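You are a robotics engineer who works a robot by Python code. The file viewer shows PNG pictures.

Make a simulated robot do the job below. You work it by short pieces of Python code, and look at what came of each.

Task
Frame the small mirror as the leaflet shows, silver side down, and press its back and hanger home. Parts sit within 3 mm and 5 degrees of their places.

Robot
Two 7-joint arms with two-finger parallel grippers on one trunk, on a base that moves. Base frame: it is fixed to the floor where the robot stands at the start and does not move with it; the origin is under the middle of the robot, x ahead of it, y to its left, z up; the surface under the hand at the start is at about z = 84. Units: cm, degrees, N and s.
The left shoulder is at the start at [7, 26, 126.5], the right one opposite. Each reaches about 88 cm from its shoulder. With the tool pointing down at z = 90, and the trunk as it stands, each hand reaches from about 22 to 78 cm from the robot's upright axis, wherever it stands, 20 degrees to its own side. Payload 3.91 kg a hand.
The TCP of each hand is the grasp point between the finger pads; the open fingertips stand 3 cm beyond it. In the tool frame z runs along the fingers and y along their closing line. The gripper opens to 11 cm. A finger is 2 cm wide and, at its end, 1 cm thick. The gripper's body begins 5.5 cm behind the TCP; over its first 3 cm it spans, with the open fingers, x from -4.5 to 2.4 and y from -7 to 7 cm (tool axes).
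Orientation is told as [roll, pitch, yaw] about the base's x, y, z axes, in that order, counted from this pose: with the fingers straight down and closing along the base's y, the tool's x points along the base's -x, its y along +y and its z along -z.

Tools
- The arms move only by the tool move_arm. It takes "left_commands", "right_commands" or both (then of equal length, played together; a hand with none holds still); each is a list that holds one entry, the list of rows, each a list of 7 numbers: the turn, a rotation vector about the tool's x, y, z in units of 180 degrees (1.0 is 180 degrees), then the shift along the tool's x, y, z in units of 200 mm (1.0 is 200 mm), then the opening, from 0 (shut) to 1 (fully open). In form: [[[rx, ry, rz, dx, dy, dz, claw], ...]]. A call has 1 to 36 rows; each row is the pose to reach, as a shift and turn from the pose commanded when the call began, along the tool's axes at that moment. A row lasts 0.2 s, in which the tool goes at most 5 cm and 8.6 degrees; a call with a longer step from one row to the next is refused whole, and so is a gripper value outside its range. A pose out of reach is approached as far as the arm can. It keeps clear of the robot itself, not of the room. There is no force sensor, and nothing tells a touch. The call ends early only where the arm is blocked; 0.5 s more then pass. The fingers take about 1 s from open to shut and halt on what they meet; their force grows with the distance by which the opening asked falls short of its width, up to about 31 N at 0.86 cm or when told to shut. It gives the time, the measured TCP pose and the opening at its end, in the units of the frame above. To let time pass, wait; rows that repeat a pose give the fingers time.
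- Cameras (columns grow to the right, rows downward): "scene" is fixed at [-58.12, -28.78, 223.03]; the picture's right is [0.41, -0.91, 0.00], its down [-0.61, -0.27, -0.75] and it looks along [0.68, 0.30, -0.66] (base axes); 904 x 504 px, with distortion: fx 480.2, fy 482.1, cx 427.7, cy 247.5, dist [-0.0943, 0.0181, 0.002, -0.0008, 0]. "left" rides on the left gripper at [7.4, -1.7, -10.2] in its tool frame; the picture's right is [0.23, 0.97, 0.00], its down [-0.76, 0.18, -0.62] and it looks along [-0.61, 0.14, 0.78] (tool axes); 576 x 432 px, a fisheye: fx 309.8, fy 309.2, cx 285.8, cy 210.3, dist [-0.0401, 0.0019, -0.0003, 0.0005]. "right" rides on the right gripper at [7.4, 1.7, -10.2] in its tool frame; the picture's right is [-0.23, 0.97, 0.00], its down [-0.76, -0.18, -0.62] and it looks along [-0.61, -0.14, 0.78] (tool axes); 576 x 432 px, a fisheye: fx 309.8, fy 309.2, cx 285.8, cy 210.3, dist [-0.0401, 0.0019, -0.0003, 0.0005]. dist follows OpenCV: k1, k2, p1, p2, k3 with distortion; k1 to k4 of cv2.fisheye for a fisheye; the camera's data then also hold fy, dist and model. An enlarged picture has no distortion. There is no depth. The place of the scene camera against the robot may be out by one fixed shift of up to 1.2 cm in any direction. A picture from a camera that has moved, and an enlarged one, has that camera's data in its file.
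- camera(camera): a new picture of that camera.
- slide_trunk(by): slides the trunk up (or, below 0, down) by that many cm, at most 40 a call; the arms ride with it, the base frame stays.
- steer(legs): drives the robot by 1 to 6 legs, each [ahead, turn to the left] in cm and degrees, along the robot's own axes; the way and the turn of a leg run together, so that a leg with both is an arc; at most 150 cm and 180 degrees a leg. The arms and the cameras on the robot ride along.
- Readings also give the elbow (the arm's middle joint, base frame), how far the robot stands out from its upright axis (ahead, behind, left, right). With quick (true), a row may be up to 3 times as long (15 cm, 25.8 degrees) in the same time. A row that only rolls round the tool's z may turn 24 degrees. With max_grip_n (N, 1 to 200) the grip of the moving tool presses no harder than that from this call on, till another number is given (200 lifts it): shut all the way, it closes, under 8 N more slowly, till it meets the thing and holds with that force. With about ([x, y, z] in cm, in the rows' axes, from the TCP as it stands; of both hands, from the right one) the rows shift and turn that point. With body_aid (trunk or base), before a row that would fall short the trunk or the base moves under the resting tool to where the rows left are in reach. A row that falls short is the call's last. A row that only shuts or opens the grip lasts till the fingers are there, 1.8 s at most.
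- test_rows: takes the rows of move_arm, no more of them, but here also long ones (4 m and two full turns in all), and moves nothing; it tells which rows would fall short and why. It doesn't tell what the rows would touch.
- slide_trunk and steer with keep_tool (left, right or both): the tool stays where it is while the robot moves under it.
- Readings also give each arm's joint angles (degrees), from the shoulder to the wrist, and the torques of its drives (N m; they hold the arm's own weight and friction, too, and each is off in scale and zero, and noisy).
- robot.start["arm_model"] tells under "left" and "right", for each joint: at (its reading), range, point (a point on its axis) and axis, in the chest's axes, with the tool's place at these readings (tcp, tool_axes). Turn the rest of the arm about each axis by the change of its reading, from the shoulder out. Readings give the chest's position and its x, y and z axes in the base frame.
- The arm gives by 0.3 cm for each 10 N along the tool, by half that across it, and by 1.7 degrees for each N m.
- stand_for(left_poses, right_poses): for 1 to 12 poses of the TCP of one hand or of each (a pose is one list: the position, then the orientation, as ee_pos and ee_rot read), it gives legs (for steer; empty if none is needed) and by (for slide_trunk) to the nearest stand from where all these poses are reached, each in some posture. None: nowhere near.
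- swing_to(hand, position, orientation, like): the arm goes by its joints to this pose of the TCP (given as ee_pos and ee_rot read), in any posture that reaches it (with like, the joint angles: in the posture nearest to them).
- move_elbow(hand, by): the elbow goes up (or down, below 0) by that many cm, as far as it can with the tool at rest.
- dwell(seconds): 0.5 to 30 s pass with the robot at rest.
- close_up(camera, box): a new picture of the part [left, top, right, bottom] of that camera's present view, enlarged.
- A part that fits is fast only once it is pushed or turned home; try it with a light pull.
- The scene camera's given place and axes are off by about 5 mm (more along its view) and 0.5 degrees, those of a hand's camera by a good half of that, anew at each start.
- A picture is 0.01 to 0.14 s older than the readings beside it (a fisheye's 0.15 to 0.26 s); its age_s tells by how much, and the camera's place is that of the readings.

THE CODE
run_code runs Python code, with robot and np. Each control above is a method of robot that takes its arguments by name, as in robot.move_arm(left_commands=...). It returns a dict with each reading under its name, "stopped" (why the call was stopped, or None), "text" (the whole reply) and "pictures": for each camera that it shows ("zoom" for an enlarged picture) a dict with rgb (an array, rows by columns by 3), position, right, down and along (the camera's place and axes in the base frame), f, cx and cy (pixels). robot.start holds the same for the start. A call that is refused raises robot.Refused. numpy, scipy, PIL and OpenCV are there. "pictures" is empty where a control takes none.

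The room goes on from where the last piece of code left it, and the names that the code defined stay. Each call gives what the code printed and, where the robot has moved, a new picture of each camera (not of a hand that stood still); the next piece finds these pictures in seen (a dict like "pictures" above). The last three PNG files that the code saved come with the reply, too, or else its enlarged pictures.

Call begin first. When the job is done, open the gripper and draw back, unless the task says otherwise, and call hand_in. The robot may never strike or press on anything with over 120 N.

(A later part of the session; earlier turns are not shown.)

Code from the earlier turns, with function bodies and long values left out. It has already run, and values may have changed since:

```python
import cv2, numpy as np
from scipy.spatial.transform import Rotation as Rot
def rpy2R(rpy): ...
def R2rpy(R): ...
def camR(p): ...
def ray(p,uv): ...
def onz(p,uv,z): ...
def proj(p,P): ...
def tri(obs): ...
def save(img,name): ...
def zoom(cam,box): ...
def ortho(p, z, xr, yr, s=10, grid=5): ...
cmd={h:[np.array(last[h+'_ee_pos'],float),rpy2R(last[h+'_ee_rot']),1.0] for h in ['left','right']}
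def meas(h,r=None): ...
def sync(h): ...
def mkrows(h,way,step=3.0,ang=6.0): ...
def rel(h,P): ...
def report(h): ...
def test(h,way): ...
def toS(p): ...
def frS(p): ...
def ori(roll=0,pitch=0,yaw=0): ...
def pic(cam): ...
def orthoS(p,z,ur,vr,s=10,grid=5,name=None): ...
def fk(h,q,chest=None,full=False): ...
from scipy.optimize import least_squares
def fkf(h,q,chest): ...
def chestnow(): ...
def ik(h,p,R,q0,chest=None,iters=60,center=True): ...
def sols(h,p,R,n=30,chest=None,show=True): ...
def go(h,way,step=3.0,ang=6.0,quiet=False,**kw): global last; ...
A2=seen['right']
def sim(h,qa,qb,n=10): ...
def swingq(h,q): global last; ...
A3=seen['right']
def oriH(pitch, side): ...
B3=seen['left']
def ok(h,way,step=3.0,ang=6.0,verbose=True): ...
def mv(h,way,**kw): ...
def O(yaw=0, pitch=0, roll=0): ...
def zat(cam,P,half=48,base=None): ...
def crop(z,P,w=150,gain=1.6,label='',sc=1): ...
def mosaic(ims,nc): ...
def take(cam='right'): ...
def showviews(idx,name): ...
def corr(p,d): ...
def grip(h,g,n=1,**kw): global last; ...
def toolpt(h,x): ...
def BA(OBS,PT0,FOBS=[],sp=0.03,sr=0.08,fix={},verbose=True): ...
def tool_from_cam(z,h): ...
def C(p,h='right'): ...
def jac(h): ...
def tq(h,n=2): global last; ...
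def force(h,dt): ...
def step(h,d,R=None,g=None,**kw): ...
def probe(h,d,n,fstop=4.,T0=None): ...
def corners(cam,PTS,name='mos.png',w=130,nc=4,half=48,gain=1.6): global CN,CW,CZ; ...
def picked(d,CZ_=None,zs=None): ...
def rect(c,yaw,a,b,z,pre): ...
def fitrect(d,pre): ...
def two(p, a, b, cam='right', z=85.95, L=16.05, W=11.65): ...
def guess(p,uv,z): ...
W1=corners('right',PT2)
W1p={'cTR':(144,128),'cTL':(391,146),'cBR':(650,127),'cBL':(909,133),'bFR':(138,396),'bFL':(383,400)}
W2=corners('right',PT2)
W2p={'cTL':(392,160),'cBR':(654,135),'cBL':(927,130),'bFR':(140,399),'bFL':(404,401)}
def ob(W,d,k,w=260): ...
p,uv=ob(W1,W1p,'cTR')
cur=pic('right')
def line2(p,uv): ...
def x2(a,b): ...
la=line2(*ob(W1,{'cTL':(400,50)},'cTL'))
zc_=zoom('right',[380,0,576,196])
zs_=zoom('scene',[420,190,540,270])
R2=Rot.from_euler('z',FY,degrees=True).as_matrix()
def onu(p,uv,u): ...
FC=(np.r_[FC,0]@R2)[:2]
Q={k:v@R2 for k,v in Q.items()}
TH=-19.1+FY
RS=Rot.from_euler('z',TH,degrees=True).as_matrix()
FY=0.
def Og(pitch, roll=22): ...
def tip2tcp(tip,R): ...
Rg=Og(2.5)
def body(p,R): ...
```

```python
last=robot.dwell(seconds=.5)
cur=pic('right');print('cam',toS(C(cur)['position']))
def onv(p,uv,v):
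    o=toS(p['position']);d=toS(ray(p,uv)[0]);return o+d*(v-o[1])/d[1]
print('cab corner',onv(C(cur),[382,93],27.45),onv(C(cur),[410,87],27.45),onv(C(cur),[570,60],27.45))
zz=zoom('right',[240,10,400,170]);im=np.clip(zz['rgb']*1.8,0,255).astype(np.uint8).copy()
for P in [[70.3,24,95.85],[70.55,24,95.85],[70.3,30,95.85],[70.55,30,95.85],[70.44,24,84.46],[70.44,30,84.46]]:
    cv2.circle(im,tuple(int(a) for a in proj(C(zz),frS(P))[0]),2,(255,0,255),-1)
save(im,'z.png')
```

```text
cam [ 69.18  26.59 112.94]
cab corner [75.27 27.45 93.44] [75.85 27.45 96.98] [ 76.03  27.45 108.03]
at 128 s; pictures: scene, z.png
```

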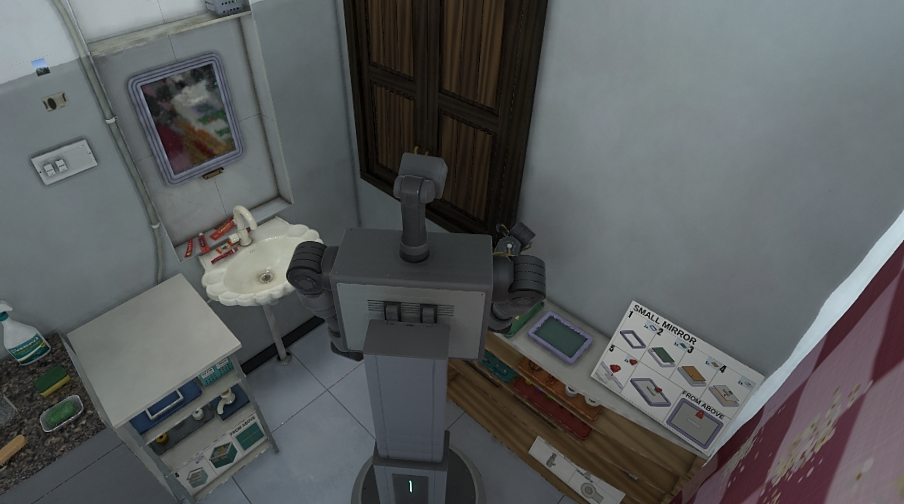

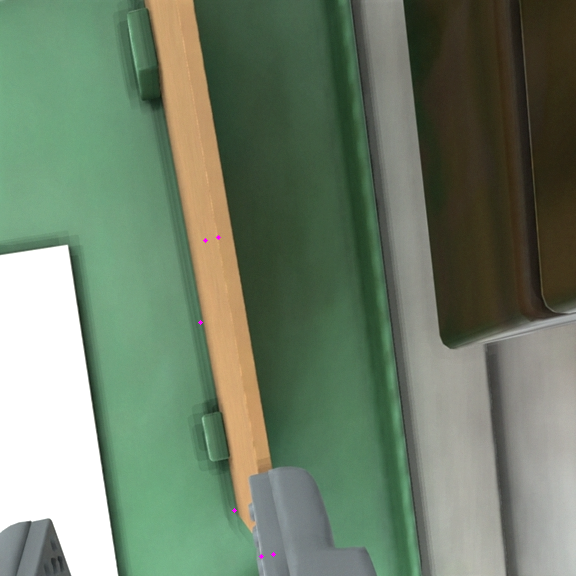

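```python
Rg=Og(2.0)
mv('right',[(tip2tcp([70.5,25.2,98],Rg),Rg,.22),(tip2tcp([70.6,26,94.3],Rg),Rg,.22)],step=.8,ang=2)
T0=tq('right');report('right')
cur=pic('right');print(toS(tool_from_cam(cur,'right')[0]))
zz=zoom('right',[210,60,370,220]);save(np.clip(zz['rgb']*1.8,0,255).astype(np.uint8),'z.png')
```

```text
right pos [74.66 -1.07 96.96] uvz [70.33 25.08 96.96] rpy [   2.1   22.  -109.6] w 2.37 err [-0.09  0.25 -0.12] 0.1deg 
  q [26.2, -8.6, 15.5, 85.3, 31.6, -98.0, 86.3] tq [14.98, 2.08, -2.27, 4.93, -0.09, 0.04, -0.13] elbow [41.76, -6.53, 108.78] stopped: None
right pos [74.65 -1.08 96.98] uvz [70.32 25.07 96.98] rpy [   2.1   21.9 -109.6] w 2.37 err [-0.1   0.24 -0.1 ] 0.1deg 
  q [26.1, -8.6, 15.4, 85.4, 31.6, -98.1, 86.3] tq [15.14, 2.04, -1.81, 4.64, -0.21, 0.01, -0.17] elbow [41.76, -6.53, 108.78] stopped: None
[70.26 24.9  96.72]
at 131 s; pictures: scene, right, z.png
```

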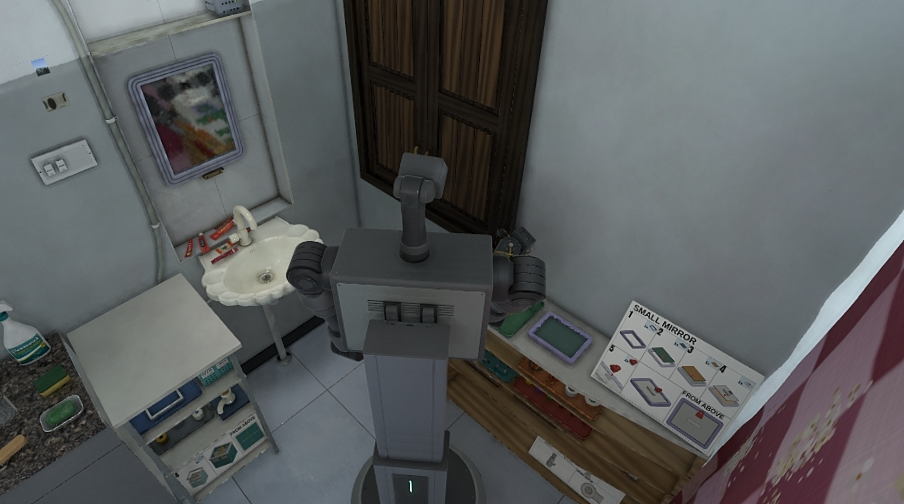

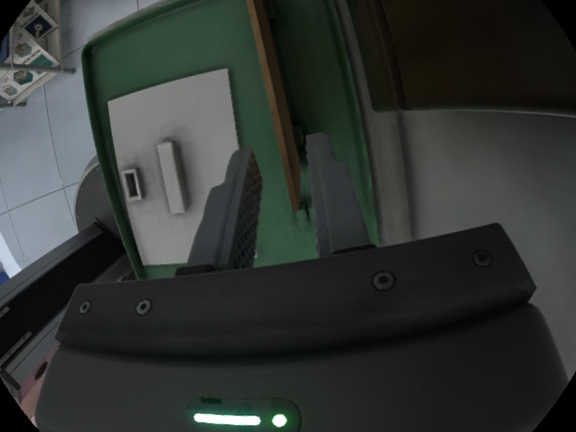

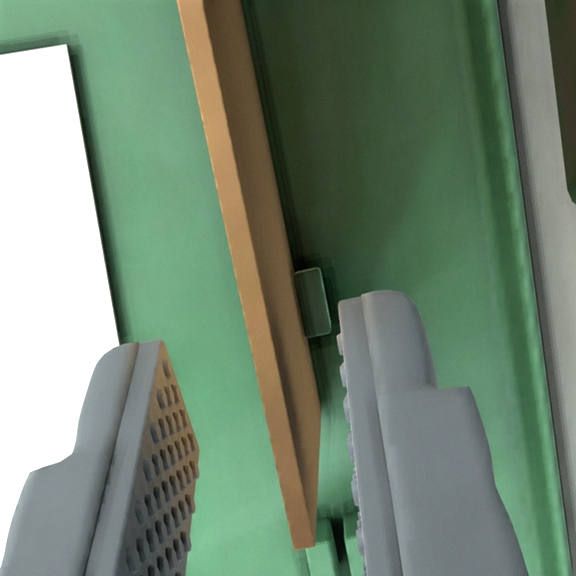

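```python
p,R=tool_from_cam(cur,'right')
X=onz(C(zz),[[295,549],[315,547],[178,0],[203,0]],95.85);print(toS(X),(X-p)@R)
print(grip('right',0,1,max_grip_n=25));T=tq('right');print('F',force('right',T-T0),np.round(T-T0,1));report('right')
cur=pic('right');pg,Rg_=tool_from_cam(cur,'right');print(toS(pg),toS(meas('right')[0]))
zg=zoom('right',[210,60,370,220]);save(np.clip(zg['rgb']*1.8,0,255).astype(np.uint8),'z.png')
go('right',[(cmd['right'][0]+frS([-.1,0,1.2]),None)],step=.3)
T=tq('right');print('F',force('right',T-T0))
```

```text
[[70.45 23.99 95.85]
 [70.72 23.97 95.85]
 [70.44 30.67 95.85]
 [70.72 30.61 95.85]] [[-1.17  0.16  0.47]
 [-1.2   0.43  0.47]
 [ 5.03  0.16  2.96]
 [ 4.97  0.44  2.95]]
0.19
F [-1.   -0.58  0.69] [ 0.2 -0.   0.1 -0.1  0.   0.2 -0. ]
right pos [74.53 -1.22 97.  ] uvz [70.26 24.9  97.  ] rpy [   1.8   21.8 -109.7] w 0.18 err [-0.22  0.1  -0.08] 0.4deg 
  q [26.3, -8.5, 15.5, 85.2, 31.6, -98.4, 86.4] tq [15.29, 1.87, -1.48, 4.77, -0.26, 0.2, -0.32] elbow [41.87, -6.55, 108.91] stopped: None
[70.31 24.86 97.03] [70.26 24.9  97.  ]
right pos [74.49 -1.28 98.18] uvz [70.24 24.83 98.18] rpy [   2.1   21.8 -109.7] w 0.18 err [-0.17  0.01 -0.1 ] 0.2deg 
  q [26.2, -7.6, 13.7, 87.1, 32.1, -100.3, 87.6] tq [14.41, 2.24, -1.99, 4.76, -0.08, 0.13, -0.22] elbow [42.08, -6.82, 108.91] stopped: None
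F [0.16 0.03 0.24]
at 136 s; pictures: scene, right, z.png
```

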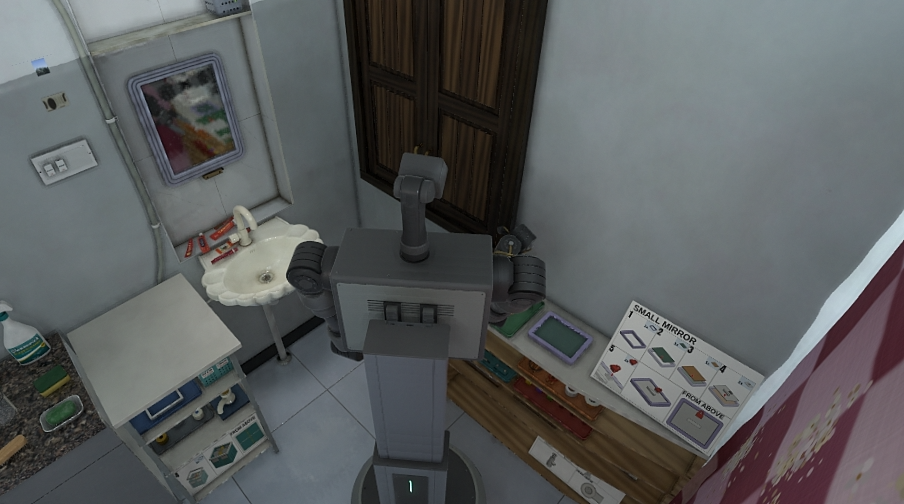

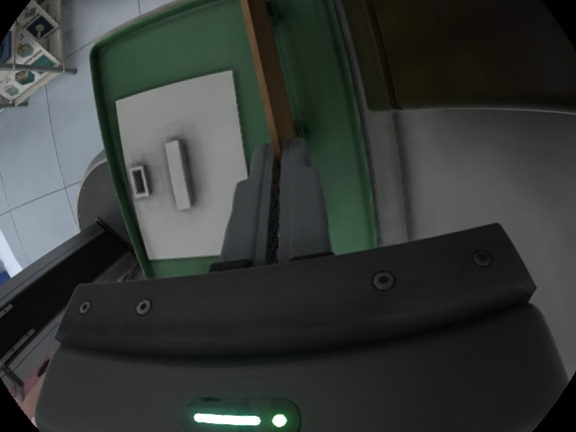

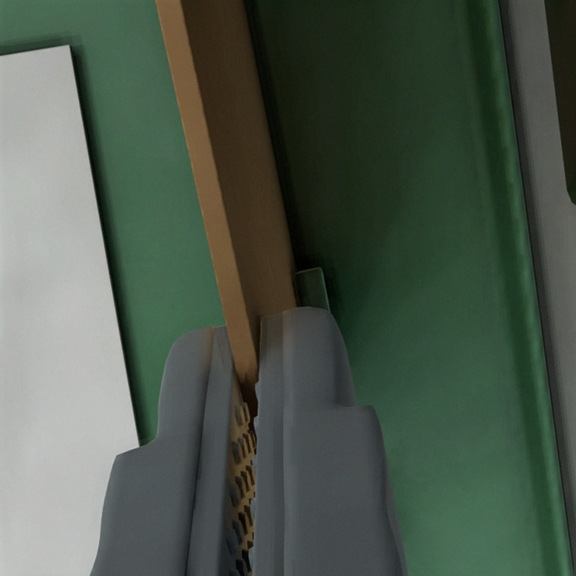

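```python
Rgm=Og(2.0,21.85);pgm=frS([70.28,24.88,96.97])
CARD={k:Rgm.T@(frS([70.35+(95.85-z)*np.tan(np.radians(2))-.03,v,z])-pgm) for k,(v,z) in {'NR':(23.97,95.85),'NL':(39.73,95.85),'FR':(23.97,84.46),'FL':(39.73,84.46)}.items()}
for k in CARD: CARD[k][1]=0
print(CARD)
def card(h='right',pose=None):
    p,R=pose or meas(h);return {k:toS(p+R@x) for k,x in CARD.items()}
go('right',[(cmd['right'][0]+frS([-.15,0,3.0]),None)],step=.6,quiet=True)
w=[(frS([63,22,102.5]),Og(10)),(frS([54,18,102]),Og(45)),(frS([50,16,98]),Og(65))]
for p,R in w: print(card(pose=(p,R)))
mv('right',w,step=2,ang=5)
```

```text
{'NR': array([-1.26,  0.  ,  0.7 ]), 'NL': array([13.37,  0.  ,  6.57]), 'FR': array([-5.5 ,  0.  , 11.28]), 'FL': array([ 9.12,  0.  , 17.15])}
{'NR': array([ 63.2 ,  21.09, 101.39]), 'NL': array([ 63.19,  36.85, 101.43]), 'FR': array([65.17, 21.12, 90.17]), 'FL': array([65.17, 36.88, 90.21])}
{'NR': array([ 54.79,  17.09, 101.21]), 'NL': array([ 54.76,  32.85, 101.24]), 'FR': array([62.85, 17.12, 93.15]), 'FL': array([62.82, 32.88, 93.18])}
{'NR': array([51.02, 15.09, 97.53]), 'NL': array([50.98, 30.85, 97.54]), 'FR': array([61.35, 15.12, 92.71]), 'FL': array([61.31, 30.88, 92.73])}
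15 right hand would fall short: row 9, 10, 11, 12, 13, 14, 15 (row 9: joint 7 at its end (1 is at the shoulder); short by 0.3 cm and 1.0 degrees; another posture of the arm reaches the last pose; with body_aid the robot looks for a place from which the rows are in reach)
NOT MOVED
at 137 s; pictures: scene, right
```

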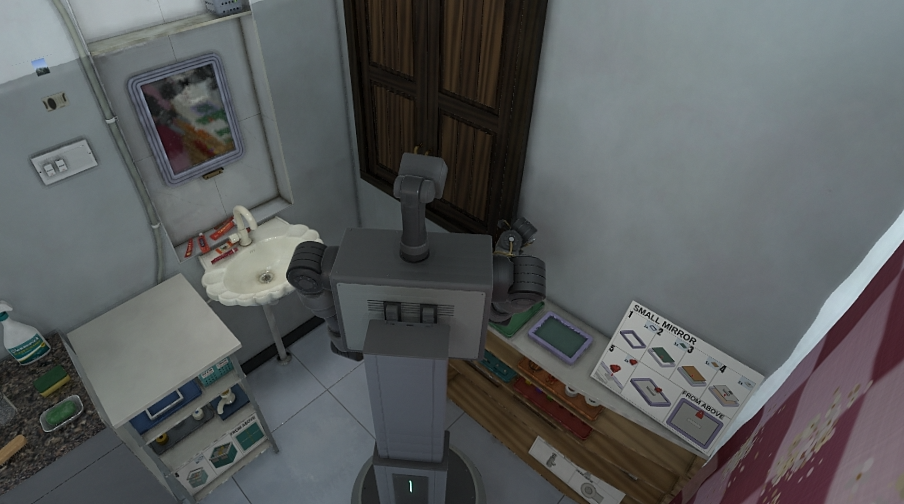

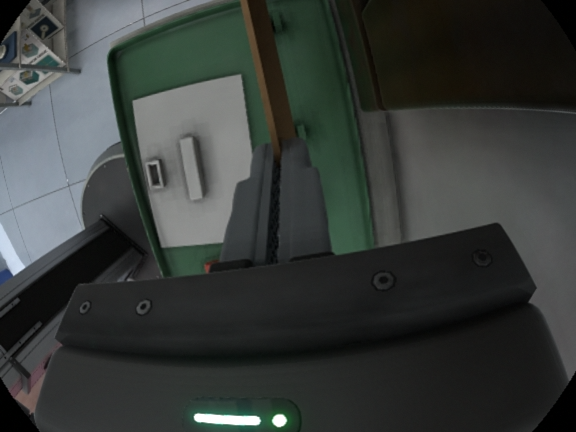

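```python
if mv('right',[(frS([62,23,103]),Og(16))],step=2,ang=5):
    print(card())
    last=robot.steer(legs=[[0,-38]]);sync('left');sync('right');report('right');report('left');print(toS(last['chest position']),last['robot x, y, heading'],last['stopped']);print(card())
```

```text
right pos [ 66.03  -0.04 102.94] uvz [ 61.88  23.03 102.94] rpy [  17.1   21.  -104.4] w 0.18 err [-0.1   0.07 -0.06] 0.3deg 
  q [10.1, 0.5, -8.5, 116.2, 29.0, -100.7, 108.1] tq [11.09, 1.32, 0.25, 4.32, 0.1, 0.35, -0.21] elbow [34.27, -14.21, 104.6] stopped: None
{'NR': array([ 62.19,  22.12, 101.86]), 'NL': array([ 62.25,  37.88, 101.87]), 'FR': array([65.32, 22.12, 90.9 ]), 'FL': array([65.38, 37.87, 90.91])}
right pos [ 50.99 -33.53 102.97] uvz [ 59.49 -13.6  102.97] rpy [  17.2   21.  -142.6] w 0.18 err [0. 0. 0.] 0.0deg 
  q [10.2, 0.5, -8.6, 116.1, 29.0, -100.7, 108.3] tq [10.94, 2.18, -0.04, 4.54, -0.05, 0.48, -0.17] elbow [17.33, -25.12, 104.67] stopped: None
left pos [ 63.35  10.92 105.84] uvz [ 55.54  32.37 105.84] rpy [  0.2 -48.1 -19.1] w 11.02 err [0. 0. 0.] 0.0deg 
  q [5.0, -6.1, -18.6, 128.7, 83.8, -72.8, -73.6] tq [9.92, -3.91, 1.61, 5.43, -1.03, -0.14, 0.06] elbow [29.4, 20.76, 104.33] stopped: None
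[  7.77   8.19 141.37] [10.0, 4.78, -19.1] None
{'NR': array([ 59.17, -14.51, 101.89]), 'NL': array([ 68.97,  -2.17, 101.9 ]), 'FR': array([ 61.64, -16.46,  90.94]), 'FL': array([71.44, -4.12, 90.95])}
at 141 s; pictures: scene, right, left
```

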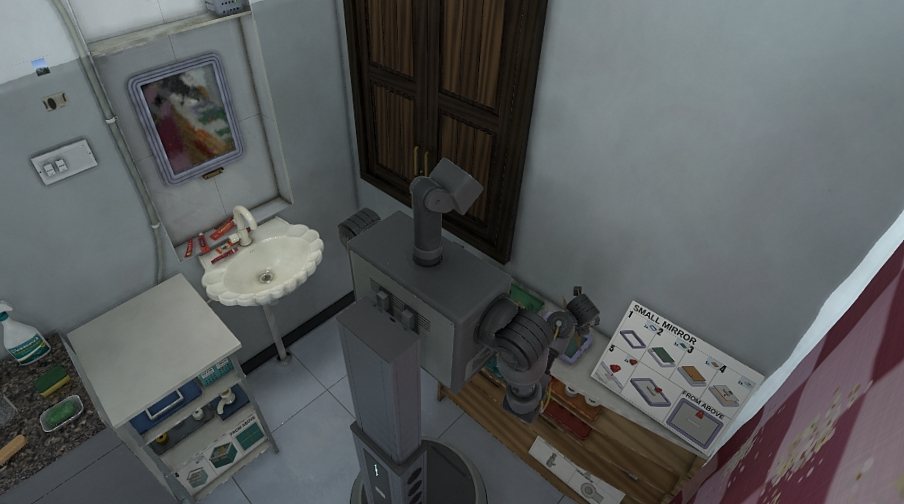

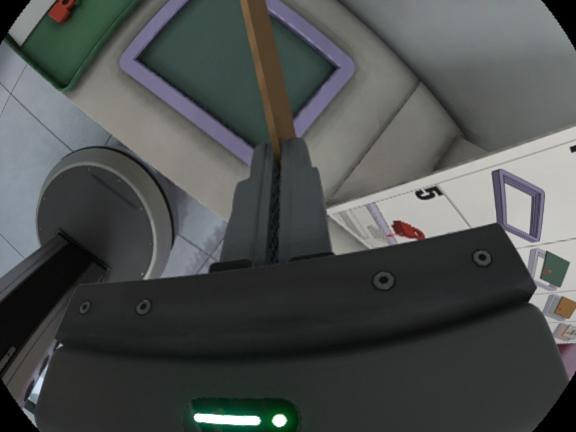

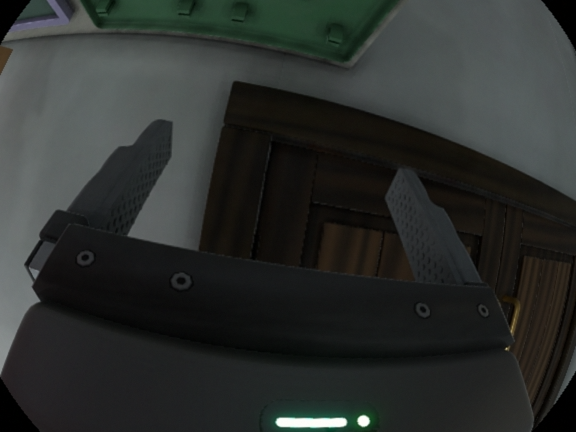

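```python
def cardpose(al,far):
    R=Og(90-al,21.85);fm=(CARD['FR']+CARD['FL'])/2
    return frS(far)-R@fm,R
def railcheck(p,R):
    pts=toS(np.array([p+R@[x,y,z] for x in (-4.5,2.4) for y in np.linspace(-7,7,29) for z in (-5.5,-8.5)]))
    lo=pts[pts[:,2]<84.3];return None if not len(lo) else round(lo[:,0].max(),2)
for al,far in [(20,[67.3,FC[1],88]),(15,[67.4,FC[1],85.3]),(7,[67.7,FC[1],85.0])]:
    p,R=cardpose(al,far);print(al,toS(p),card(pose=(p,R)),'rail u below shelf top',railcheck(p,R))
w=[(frS([57,-13.5,102]),Og(35)),cardpose(35,[66.5,FC[1],92]),cardpose(20,[67.3,FC[1],88])]
print(ok('right',w+[cardpose(15,[67.4,FC[1],85.3]),cardpose(7,[67.7,FC[1],85.0])]))
mv('right',w,step=2,ang=5)
last=robot.dwell(seconds=.5);print(card())
s1=zoom('scene',[510,300,610,375])
```

```text
20 [ 55.54 -13.52  92.28] {'NR': array([ 56.59, -14.43,  91.9 ]), 'NL': array([56.59,  1.33, 91.9 ]), 'FR': array([ 67.3 , -14.43,  88.  ]), 'FL': array([67.3 ,  1.33, 88.  ])} rail u below shelf top None
15 [ 55.31 -13.52  88.54] {'NR': array([ 56.39, -14.43,  88.25]), 'NL': array([56.39,  1.33, 88.25]), 'FR': array([ 67.4 , -14.43,  85.3 ]), 'FL': array([67.4 ,  1.33, 85.3 ])} rail u below shelf top 50.57
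7 [ 55.28 -13.52  86.53] {'NR': array([ 56.39, -14.43,  86.39]), 'NL': array([56.39,  1.33, 86.39]), 'FR': array([ 67.7 , -14.43,  85.  ]), 'FL': array([67.7 ,  1.33, 85.  ])} rail u below shelf top 51.51
19 right hand would fall short: row 9, 10, 11, 12, 13, 14, 15, 16, 17, 18, 19 (row 9: the arm would meet the robot's body; short by 0.7 cm and 5.0 degrees; another posture of the arm reaches the last pose; with body_aid the robot looks for a place from which the rows are in reach)
False
18 right hand would fall short: row 10, 11, 12, 13, 14, 15, 16, 17, 18 (row 10: the arm would meet the robot's body; short by 0.6 cm and 4.0 degrees; another posture of the arm reaches the last pose; with body_aid the robot looks for a place from which the rows are in reach)
NOT MOVED
{'NR': array([ 59.19, -14.51, 101.89]), 'NL': array([ 68.99,  -2.16, 101.93]), 'FR': array([ 61.65, -16.43,  90.93]), 'FL': array([71.45, -4.08, 90.97])}
at 142 s; pictures: scene, 362_zoom.png
```

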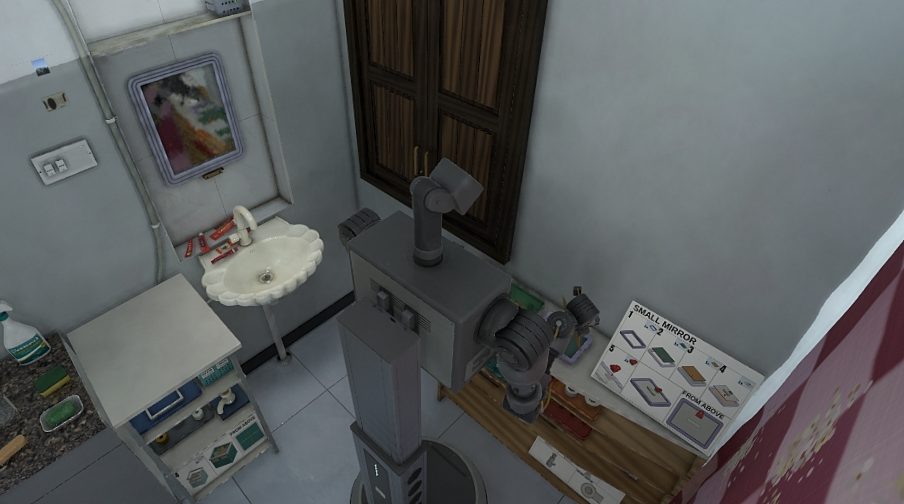

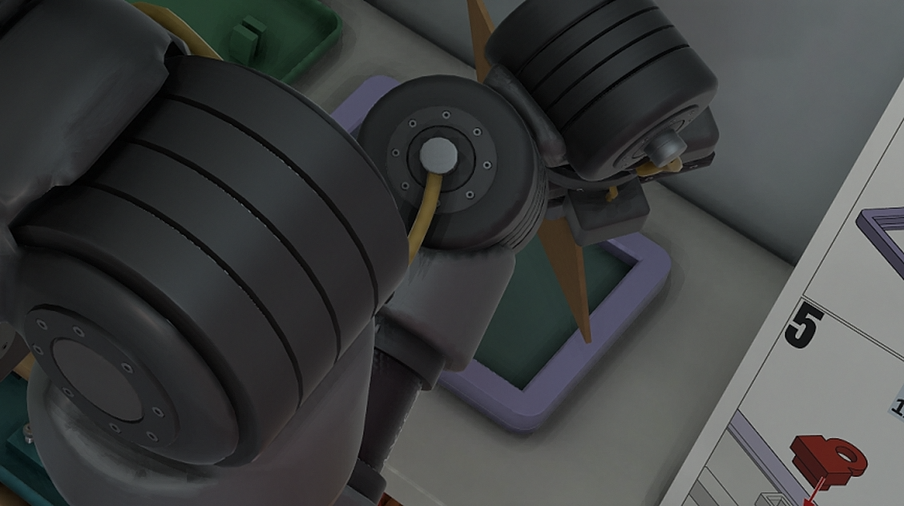

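```python
q=np.array(last['right_joint angles'])
fin=[cardpose(20,[67.3,FC[1],88]),cardpose(15,[67.4,FC[1],85.3]),cardpose(7,[67.7,FC[1],85.0])]
for p,R in w+fin[1:]:
    q,e,m,pts=ik('right',p,R,q);print(np.round(q),round(e,2),'elbow',np.round(toS(pts[3])),'wrist',np.round(toS(pts[5])))
for nm,ww in {'a':[(frS([60,-13.5,100]),Og(20)),cardpose(50,[70,FC[1],88.5]),cardpose(30,[70,FC[1],88])],
 'b':[cardpose(45,[70,FC[1],90]),cardpose(25,[71,FC[1],89])],
 'c':[(frS([62,-13.5,102]),Og(35)),cardpose(20,[73,FC[1],93])]}.items():
    print(nm,ok('right',ww+fin,step=3,ang=6))
```

```text
[  10.  -16.   10.  118.   63. -102.   13.] 0.0 elbow [ 25.  -8. 106.] wrist [ 47. -21. 116.]
[  27.  -23.   53.  116.   84. -105.  -59.] 18.32 elbow [ 33.  -5. 110.] wrist [ 41. -29. 112.]
[  57.  -23.  127.   98.   48. -107.  -89.] 4.28 elbow [ 44.  -4. 121.] wrist [ 39. -23.  98.]
[  53.  -19.  131.   85.   53. -107. -102.] 0.0 elbow [ 43.  -7. 118.] wrist [ 38. -21.  93.]
[  48.  -14.  135.   72.   53. -110. -111.] 0.0 elbow [ 42. -10. 115.] wrist [ 38. -21.  89.]
21 right hand would fall short: row 9, 10, 11, 12, 13, 14, 15, 16, 17, 18, 19, 20, 21 (row 9: the arm would meet the robot's body; short by 0.4 cm and 2.0 degrees; another posture of the arm reaches the last pose; with body_aid the robot looks for a place from which the rows are in reach)
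a False
18 right hand would fall short: row 4, 5, 6, 7, 8, 9, 10, 11, 12, 13, 14, 15, 16, 17, 18 (row 4: the arm would meet the robot's body; short by 0.5 cm and 6.0 degrees; another posture of the arm reaches the last pose; with body_aid the robot looks for a place from which the rows are in reach)
b False
21 right hand would fall short: row 9, 10, 11, 12, 13, 14, 15, 16, 17, 18, 19, 20, 21 (row 9: the arm would meet the robot's body; short by 0.9 cm and 7.0 degrees; another posture of the arm reaches the last pose; with body_aid the robot looks for a place from which the rows are in reach)
c False
at 142 s; pictures: scene
```

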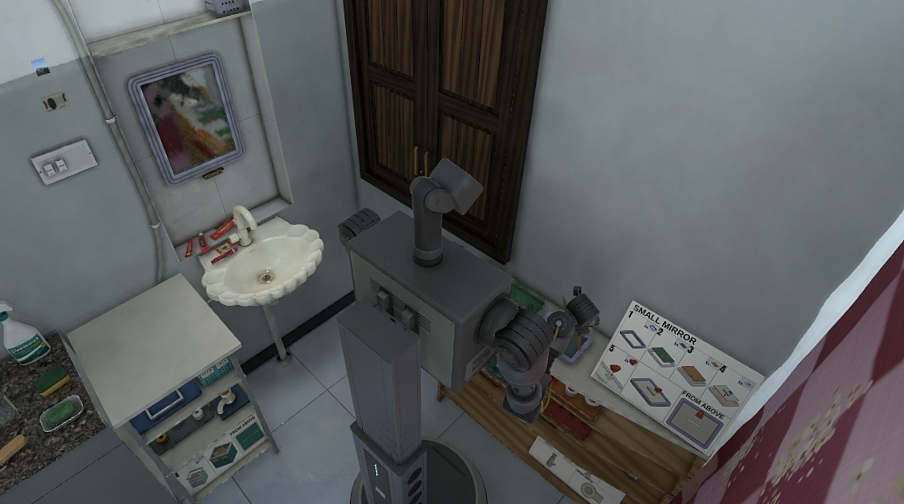

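```python
ch=chestnow();q=np.array([0,10,-10,100,0,-30,90.])
for p,R in [cardpose(30,[67,FC[1],95])]+fin:
    q,e,m,pts=ik('right',p,R,q);print(np.round(q),round(e,2),'elbow',np.round(toS(pts[3])),'wrist',np.round(toS(pts[5])))
qb=ik('right',*cardpose(30,[67,FC[1],95]),[0,10,-10,100,0,-30,90.])[0];qa=np.array(last['right_joint angles'])
for t in np.linspace(0,1,9):
    p,R,pts,_=fkf('right',qa*(1-t)+qb*t,ch);cc=np.array(list(card(pose=(p,R)).values()));print('%.2f'%t,toS(p),'card zmin %.1f umax %.1f vmin %.1f'%(cc[:,2].min(),cc[:,0].max(),cc[:,1].min()),'elbow',np.round(toS(pts[3])),'wrist',np.round(toS(pts[5])))
```

```text
[-10.  12.   5. 119. -37. -37. 127.] 0.0 elbow [ 12. -26. 105.] wrist [ 41. -21. 110.]
[-15.  12.  -2. 100. -19. -10. 107.] 0.0 elbow [  9. -25. 105.] wrist [ 39. -21.  98.]
[-13.  12.  -5.  89. -15.   4. 102.] 0.0 elbow [ 10. -25. 105.] wrist [ 38. -21.  93.]
[-11.  11.  -7.  78. -13.  19.  96.] 0.0 elbow [ 11. -25. 104.] wrist [ 38. -21.  89.]
0.00 [ 59.48 -13.54 103.02] card zmin 91.0 umax 71.4 vmin -16.4 elbow [ 25. -17. 105.] wrist [ 51. -16. 120.]
0.12 [ 60.31 -15.78 102.52] card zmin 90.7 umax 73.2 vmin -19.9 elbow [ 23. -18. 104.] wrist [ 51. -17. 119.]
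0.25 [ 60.98 -17.36 102.34] card zmin 91.1 umax 74.7 vmin -22.3 elbow [ 22. -20. 104.] wrist [ 50. -17. 118.]
0.38 [ 61.41 -18.22 102.32] card zmin 91.9 umax 75.7 vmin -23.6 elbow [ 20. -21. 104.] wrist [ 49. -18. 116.]
0.50 [ 61.48 -18.35 102.34] card zmin 92.8 umax 76.0 vmin -23.7 elbow [ 19. -22. 104.] wrist [ 47. -18. 115.]
0.62 [ 61.09 -17.82 102.3 ] card zmin 93.7 umax 75.5 vmin -22.6 elbow [ 17. -23. 104.] wrist [ 46. -19. 114.]
0.75 [ 60.13 -16.73 102.11] card zmin 94.4 umax 73.9 vmin -20.6 elbow [ 15. -24. 104.] wrist [ 44. -19. 112.]
0.88 [ 58.51 -15.24 101.76] card zmin 94.8 umax 71.1 vmin -17.8 elbow [ 14. -25. 104.] wrist [ 43. -20. 111.]
1.00 [ 56.16 -13.52 101.26] card zmin 95.0 umax 67.0 vmin -14.4 elbow [ 12. -26. 105.] wrist [ 41. -21. 110.]
at 142 s; pictures: none, as the robot has not moved
```

```python
def pathinfo(ww):
    P=mkrows('right',ww,2,5);cc=np.array([list(card(pose=(p,R)).values()) for p,R,_ in P]).reshape(-1,3)
    return 'card zmin %.1f umax %.1f vmin %.1f vmax %.1f'%(cc[:,2].min(),cc[:,0].max(),cc[:,1].min(),cc[:,1].max())
cands={}
for r0 in [0,6,12]:
    ww=[(frS([58,-13,105]),Og(24,r0)),(frS([56,-13,103]),Og(58,r0)),cardpose(28,[67,FC[1],94])]
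    cands[r0]=ww;print(r0,pathinfo(ww),ok('right',ww+fin,step=4,ang=8))
```

```text
17 right hand would fall short: row 9 (row 9: the arm can't take that pose from this posture; short by 0.5 cm and 6.0 degrees; another posture of the arm reaches the last pose; with body_aid the robot looks for a place from which the rows are in reach)
0 card zmin 89.3 umax 70.6 vmin -18.5 vmax 1.3 False
17 right hand would fall short: row 9, 10, 11, 12, 13, 14, 15, 16, 17 (row 9: the arm would meet the robot's body; short by 0.7 cm and 9.0 degrees; another posture of the arm reaches the last pose; with body_aid the robot looks for a place from which the rows are in reach)
6 card zmin 90.3 umax 70.6 vmin -17.3 vmax 1.3 False
16 right hand would fall short: row 8, 9, 10, 11, 12, 13, 14, 15, 16 (row 8: the arm would meet the robot's body; short by 0.2 cm and 3.0 degrees; another posture of the arm reaches the last pose; with body_aid the robot looks for a place from which the rows are in reach)
12 card zmin 91.1 umax 70.6 vmin -16.5 vmax 1.5 False
at 142 s; pictures: scene
```

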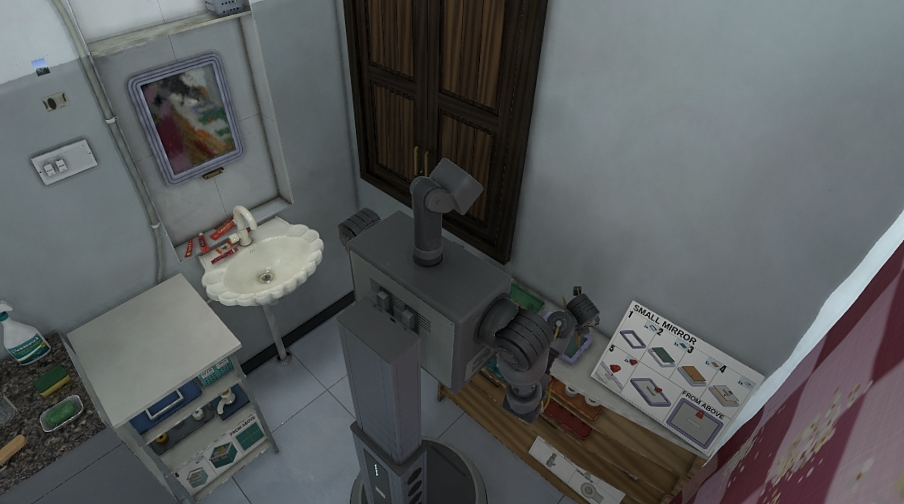

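```python
for r0,v0 in [(-3,-11),(-6,-10),(-9,-9),(0,-9)]:
    ww=[(frS([58,v0,106]),Og(24,r0)),(frS([56,v0,104]),Og(62,r0)),cardpose(28,[67,FC[1],94])]
    good=ok('right',ww+fin,step=4,ang=8) and ok('right',ww,step=2,ang=4)
    print(r0,pathinfo(ww),good)
    if good:
        go('right',ww,step=2,ang=4);print(card());break
```

```text
18 right hand would fall short: row 9, 10, 11, 12, 13, 14 (row 9: joint 7 at its end (1 is at the shoulder); short by 0.5 cm and 7.0 degrees; another posture of the arm reaches the last pose; with body_aid the robot looks for a place from which the rows are in reach)
-3 card zmin 89.9 umax 71.5 vmin -17.1 vmax 2.1 False
18 right hand would fall short: row 9, 10, 11, 12, 13, 14, 15, 16, 17, 18 (row 9: joint 7 at its end (1 is at the shoulder); short by 0.5 cm and 7.0 degrees; another posture of the arm reaches the last pose; with body_aid the robot looks for a place from which the rows are in reach)
-6 card zmin 89.6 umax 71.9 vmin -16.8 vmax 2.6 False
19 right hand would fall short: row 10, 11, 12, 13, 14, 15, 16, 17, 18, 19 (row 10: joint 7 at its end (1 is at the shoulder); short by 0.5 cm and 7.0 degrees; another posture of the arm reaches the last pose; with body_aid the robot looks for a place from which the rows are in reach)
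-9 card zmin 89.2 umax 72.2 vmin -16.6 vmax 3.2 False
17 right hand would fall short: row 9, 10, 11, 12, 13 (row 9: joint 7 at its end (1 is at the shoulder); short by 0.5 cm and 7.0 degrees; another posture of the arm reaches the last pose; with body_aid the robot looks for a place from which the rows are in reach)
0 card zmin 90.3 umax 71.1 vmin -16.3 vmax 4.4 False
at 142 s; pictures: scene
```

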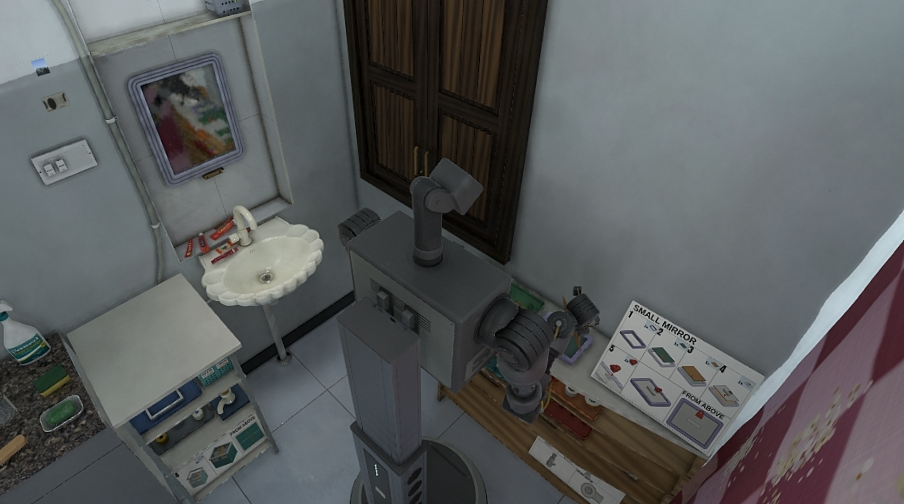

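```python
ch=chestnow();qa=np.array(last['right_joint angles']);way=[qa]
for t in [.25,.5,.75]:
    ql=qa*(1-t)+qb*t;pt=np.array([58,-12.5,104])*(1-t)+np.array([56,-12.5,102])*t
    def rs(x):
        q=ql.copy();q[:4]+=x;p,R,_,_=fkf('right',q,ch);return np.r_[toS(p)-pt,x*.05]
    x=least_squares(rs,np.zeros(4)).x;q=ql.copy();q[:4]+=x;way.append(q)
way.append(qb)
for a,b in zip(way[:-1],way[1:]):
    for t in [.5,1]:
        q=a*(1-t)+b*t;p,R,pts,_=fkf('right',q,ch);cc=np.array(list(card(pose=(p,R)).values()));print(np.round(q),toS(p),'card zmin %.1f umax %.1f vmin %.1f'%(cc[:,2].min(),cc[:,0].max(),cc[:,1].min()),'elbow',np.round(toS(pts[3])))
```

```text
[  5.   1.  -9. 120.  21. -93. 111.] [ 58.62 -13.38 102.96] card zmin 91.5 umax 71.4 vmin -17.0 elbow [ 22. -17. 104.]
[  0.   1.  -9. 124.  12. -85. 113.] [ 57.55 -12.51 103.47] card zmin 92.8 umax 71.0 vmin -16.4 elbow [ 19. -18. 104.]
[ -3.   2.  -8. 124.   4. -77. 115.] [ 57.51 -12.88 103.2 ] card zmin 93.4 umax 71.3 vmin -17.2 elbow [ 17. -19. 103.]
[ -6.   4.  -7. 125.  -4. -69. 118.] [ 57.05 -12.51 102.98] card zmin 94.1 umax 70.9 vmin -16.6 elbow [ 15. -20. 103.]
[ -8.   6.  -4. 124. -12. -61. 120.] [ 57.08 -12.75 102.81] card zmin 94.8 umax 70.7 vmin -16.5 elbow [ 13. -21. 104.]
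[-10.   8.  -2. 123. -21. -53. 122.] [ 56.53 -12.5  102.48] card zmin 95.2 umax 69.5 vmin -15.5 elbow [ 12. -23. 104.]
[-10.  10.   1. 121. -29. -45. 125.] [ 56.64 -13.06 101.93] card zmin 95.2 umax 68.7 vmin -15.1 elbow [ 12. -25. 104.]
[-10.  12.   5. 119. -37. -37. 127.] [ 56.16 -13.52 101.26] card zmin 95.0 umax 67.0 vmin -14.4 elbow [ 12. -26. 105.]
at 142 s; pictures: none, as the robot has not moved
```

```python
for q in way[1:]:
    swingq('right',q)
    if last['stopped']:break
if not last['stopped']:
    mv('right',[cardpose(20,[67.3,FC[1],88])],step=1.5,ang=4)
    last=robot.dwell(seconds=.5);print(card())
s1=zoom('scene',[510,300,610,375])
```

```text
right pos [ 49.58 -31.99 103.47] uvz [ 57.63 -12.65 103.47] rpy [  34.3   20.  -129.1] w 0.18 err [0. 0. 0.] 0.0deg 
  q [0.5, 1.3, -10.2, 124.1, 15.4, -85.0, 111.1] tq [7.97, 1.3, 0.2, 4.68, 0.19, 0.6, -0.17] elbow [11.07, -23.1, 103.41] stopped: None
right pos [ 49.07 -31.66 102.81] uvz [ 57.04 -12.52 102.81] rpy [  47.1   16.1 -116.8] w 0.18 err [0. 0. 0.] 0.0deg 
  q [-5.8, 4.8, -6.5, 124.7, -6.7, -69.1, 120.9] tq [7.34, 2.23, 0.52, 5.14, 0.58, 0.84, -0.17] elbow [6.77, -24.45, 103.45] stopped: None
right pos [ 48.64 -31.56 102.45] uvz [ 56.6  -12.58 102.45] rpy [  56.5   12.2 -103.6] w 0.18 err [0. 0. 0.] 0.0deg 
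  q [-9.6, 8.1, -1.9, 123.4, -21.5, -53.1, 123.2] tq [5.87, 3.94, 0.58, 4.86, 0.78, 0.82, -0.12] elbow [3.43, -25.98, 103.65] stopped: None
right pos [ 47.78 -32.4  101.33] uvz [ 56.09 -13.66 101.33] rpy [ 61.9  10.6 -91.2] w 0.18 err [0. 0. 0.] 0.0deg 
  q [-10.3, 12.9, 4.5, 118.9, -37.2, -37.2, 127.3] tq [5.91, 5.52, 1.32, 4.91, 1.19, 0.94, -0.19] elbow [1.89, -29.13, 104.58] stopped: None
right pos [ 47.36 -32.01  92.22] uvz [ 55.56 -13.45  92.22] rpy [ 70.9   7.4 -89.8] w 0.18 err [ 0.05  0.06 -0.06] 0.4deg 
  q [-14.3, 7.0, 4.3, 99.5, -26.0, -11.6, 103.2] tq [4.59, 4.48, 0.99, 5.3, 0.39, 1.03, -0.1] elbow [0.51, -24.34, 104.43] stopped: None
{'NR': array([ 56.6 , -14.37,  91.86]), 'NL': array([56.59,  1.39, 91.84]), 'FR': array([ 67.28, -14.36,  87.88]), 'FL': array([67.27,  1.4 , 87.86])}
at 149 s; pictures: scene, right, 384_zoom.png
```

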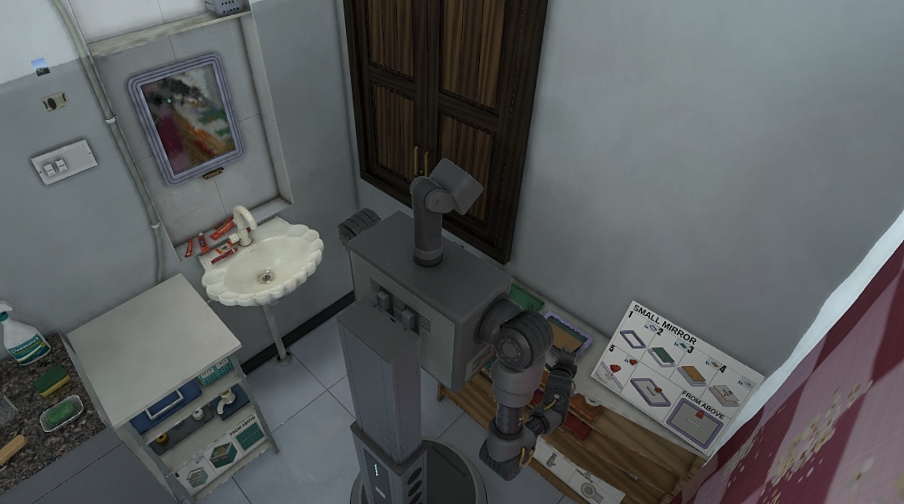

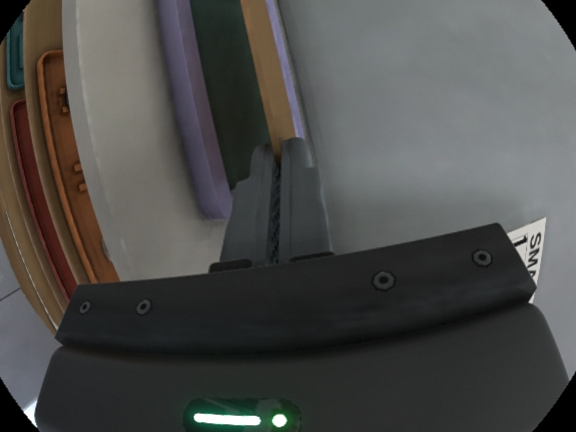

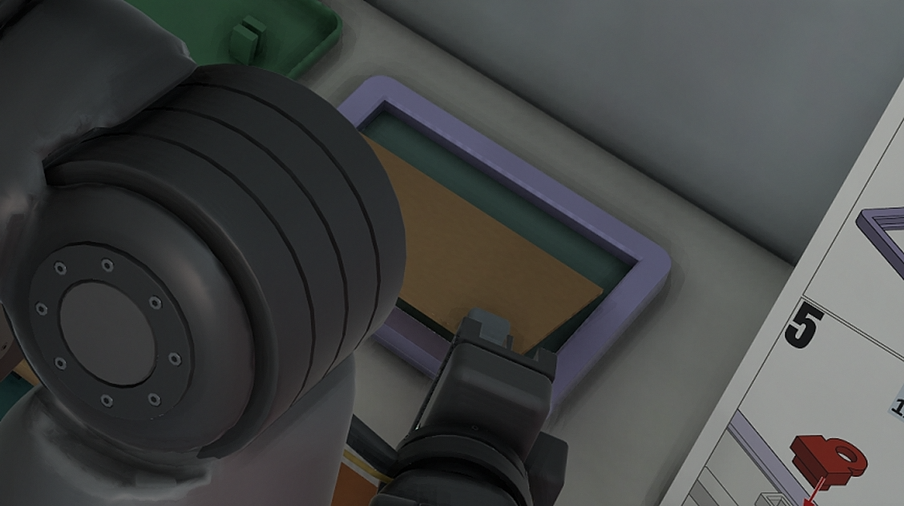

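```python
fFL=np.r_[FC+[6.1,8.31],85.6];fFR=np.r_[FC+[6.1,-8.31],85.6];fNR=np.r_[FC+[-6.1,-8.31],85.6]
SOFF=(np.array([[385,98],[638,262]])-proj(s1,frS([fFL,fFR])))
print(SOFF);SOFF=SOFF.mean(0)/s1['f']
def sonz(s,uv,z): return toS(onz(s,np.array(uv,float)-SOFF*s['f'],z))
def sproj(s,P): return proj(s,frS(P))+SOFF*s['f']
print('card FR by scene',sonz(s1,[603,291],88.0),card()['FR'])
mv('right',[cardpose(16,[67.4,FC[1],86.1])],step=.8,ang=2)
T0=tq('right');print(card())
s2=zoom('scene',[545,318,600,368]);im=s2['rgb'].copy()
for P in [card()['FR']+[0,0,.13],card()['NR']+[0,0,.13],fFR,fNR]:
    cv2.circle(im,tuple(int(round(a)) for a in sproj(s2,P)[0]),2,(255,0,255),-1)
save(np.clip(im*1.6,0,255).astype(np.uint8),'s.png')
```

```text
[[ -8.76   4.98]
 [-18.03   3.44]]
card FR by scene [[ 67.3  -14.89  88.  ]] [ 67.28 -14.36  87.88]
right pos [ 47.25 -31.89  89.45] uvz [ 55.41 -13.37  89.45] rpy [ 75.    6.  -89.2] w 0.18 err [ 0.1   0.12 -0.1 ] 0.2deg 
  q [-13.7, 6.3, 3.7, 91.2, -24.5, -1.1, 97.6] tq [4.61, 3.42, 0.72, 4.85, 0.47, 1.01, -0.19] elbow [1.07, -24.23, 104.0] stopped: None
{'NR': array([ 56.49, -14.28,  89.14]), 'NL': array([56.44,  1.48, 89.15]), 'FR': array([ 67.44, -14.24,  85.95]), 'FL': array([67.38,  1.52, 85.96])}
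at 152 s; pictures: scene, right, s.png
```

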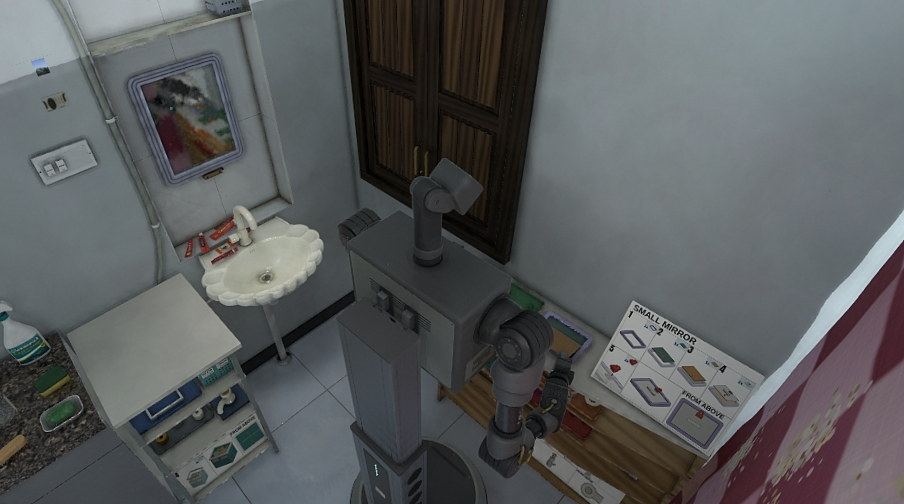

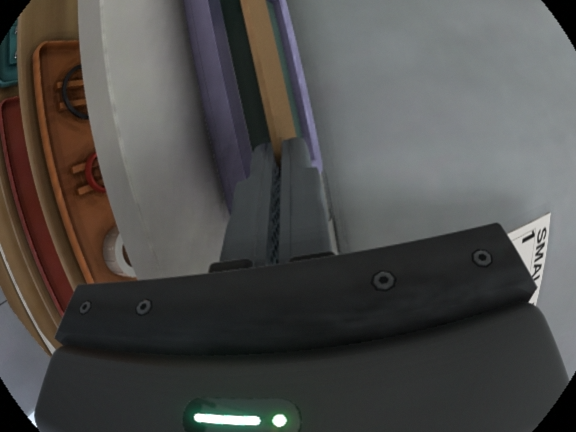

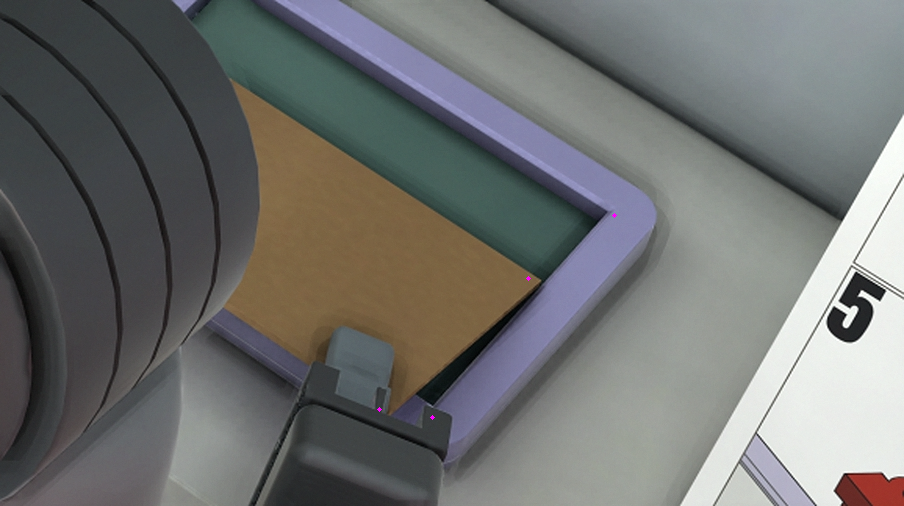

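```python
fFRl=np.r_[FC+[5.93,-8.14],85.42];fFLl=np.r_[FC+[5.93,8.14],85.42]
print((np.array([[385,98],[638,262]])-proj(s1,frS([fFLl,fFRl]))))
SOFF=((np.array([609,212])-proj(s2,frS(fFRl))[0])/s2['f'])
print('FR top',sonz(s2,[541,281],86.08),'on right edge',sonz(s2,[400,406],89.1),'far edge',sonz(s2,[240,84],86.08),'wall',sonz(s2,[[470,354],[425,400]],85.42))
zl=zoom('left',[0,0,110,110]);save(np.clip(zl['rgb']*1.8,0,255).astype(np.uint8),'zl.png')
zr=zoom('right',[190,0,310,120]);save(np.clip(zr['rgb']*1.8,0,255).astype(np.uint8),'zr.png')
```

```text
[[ -9.08  -0.36]
 [-12.82   1.33]]
FR top [[ 67.33 -14.69  86.08]] on right edge [[ 56.95 -14.72  89.1 ]] far edge [[67.43 -2.14 86.08]] wall [[ 63.35 -14.4   85.42]
 [ 60.56 -14.31  85.42]]
at 152 s; pictures: zl.png, zr.png
```

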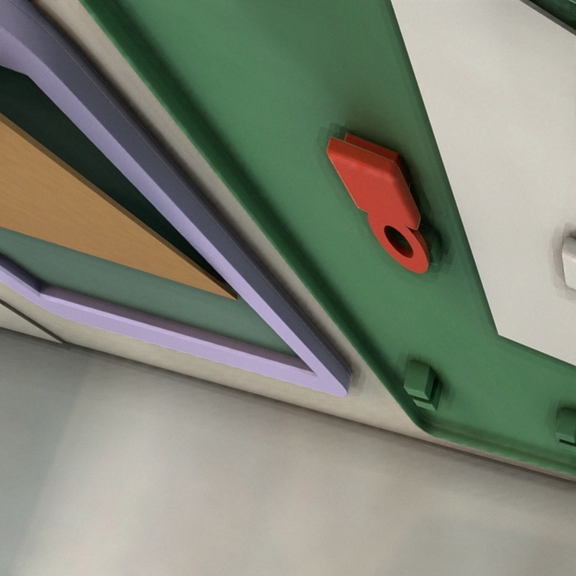

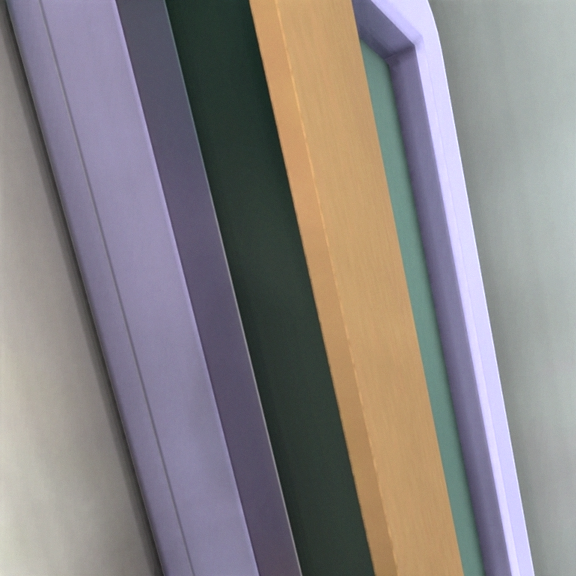

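```python
zr=zoom('right',[180,0,320,12]);im=np.clip(zr['rgb']*1.6,0,255).astype(np.uint8).copy()
cd=card(pose=tool_from_cam(zr,'right'));print(cd)
for P in [cd['FL']+[0,0,.13],cd['NL']+[0,0,.13],fFLl,fFL,np.r_[67.4,FC[1]+8.14,85.42],np.r_[67.4,FC[1]+8.31,85.6]]:
    uv=proj(C(zr),frS(P))[0];print(uv);cv2.circle(im,tuple(int(round(a)) for a in uv),2,(255,0,255),-1)
save(im,'zr.png')
s3=zoom('scene',[568,330,598,360]);save(np.clip(s3['rgb']*1.8,0,255).astype(np.uint8),'s.png')
```

```text
{'NR': array([ 56.65, -14.29,  89.01]), 'NL': array([56.6 ,  1.47, 89.01]), 'FR': array([ 67.6 , -14.26,  85.85]), 'FL': array([67.55,  1.5 , 85.85])}
[341.98 193.67]
[ 110.92 -537.15]
[407.31 291.99]
[415.16 283.47]
[313.32 197.65]
[319.08 183.35]
at 152 s; pictures: zr.png, s.png
```

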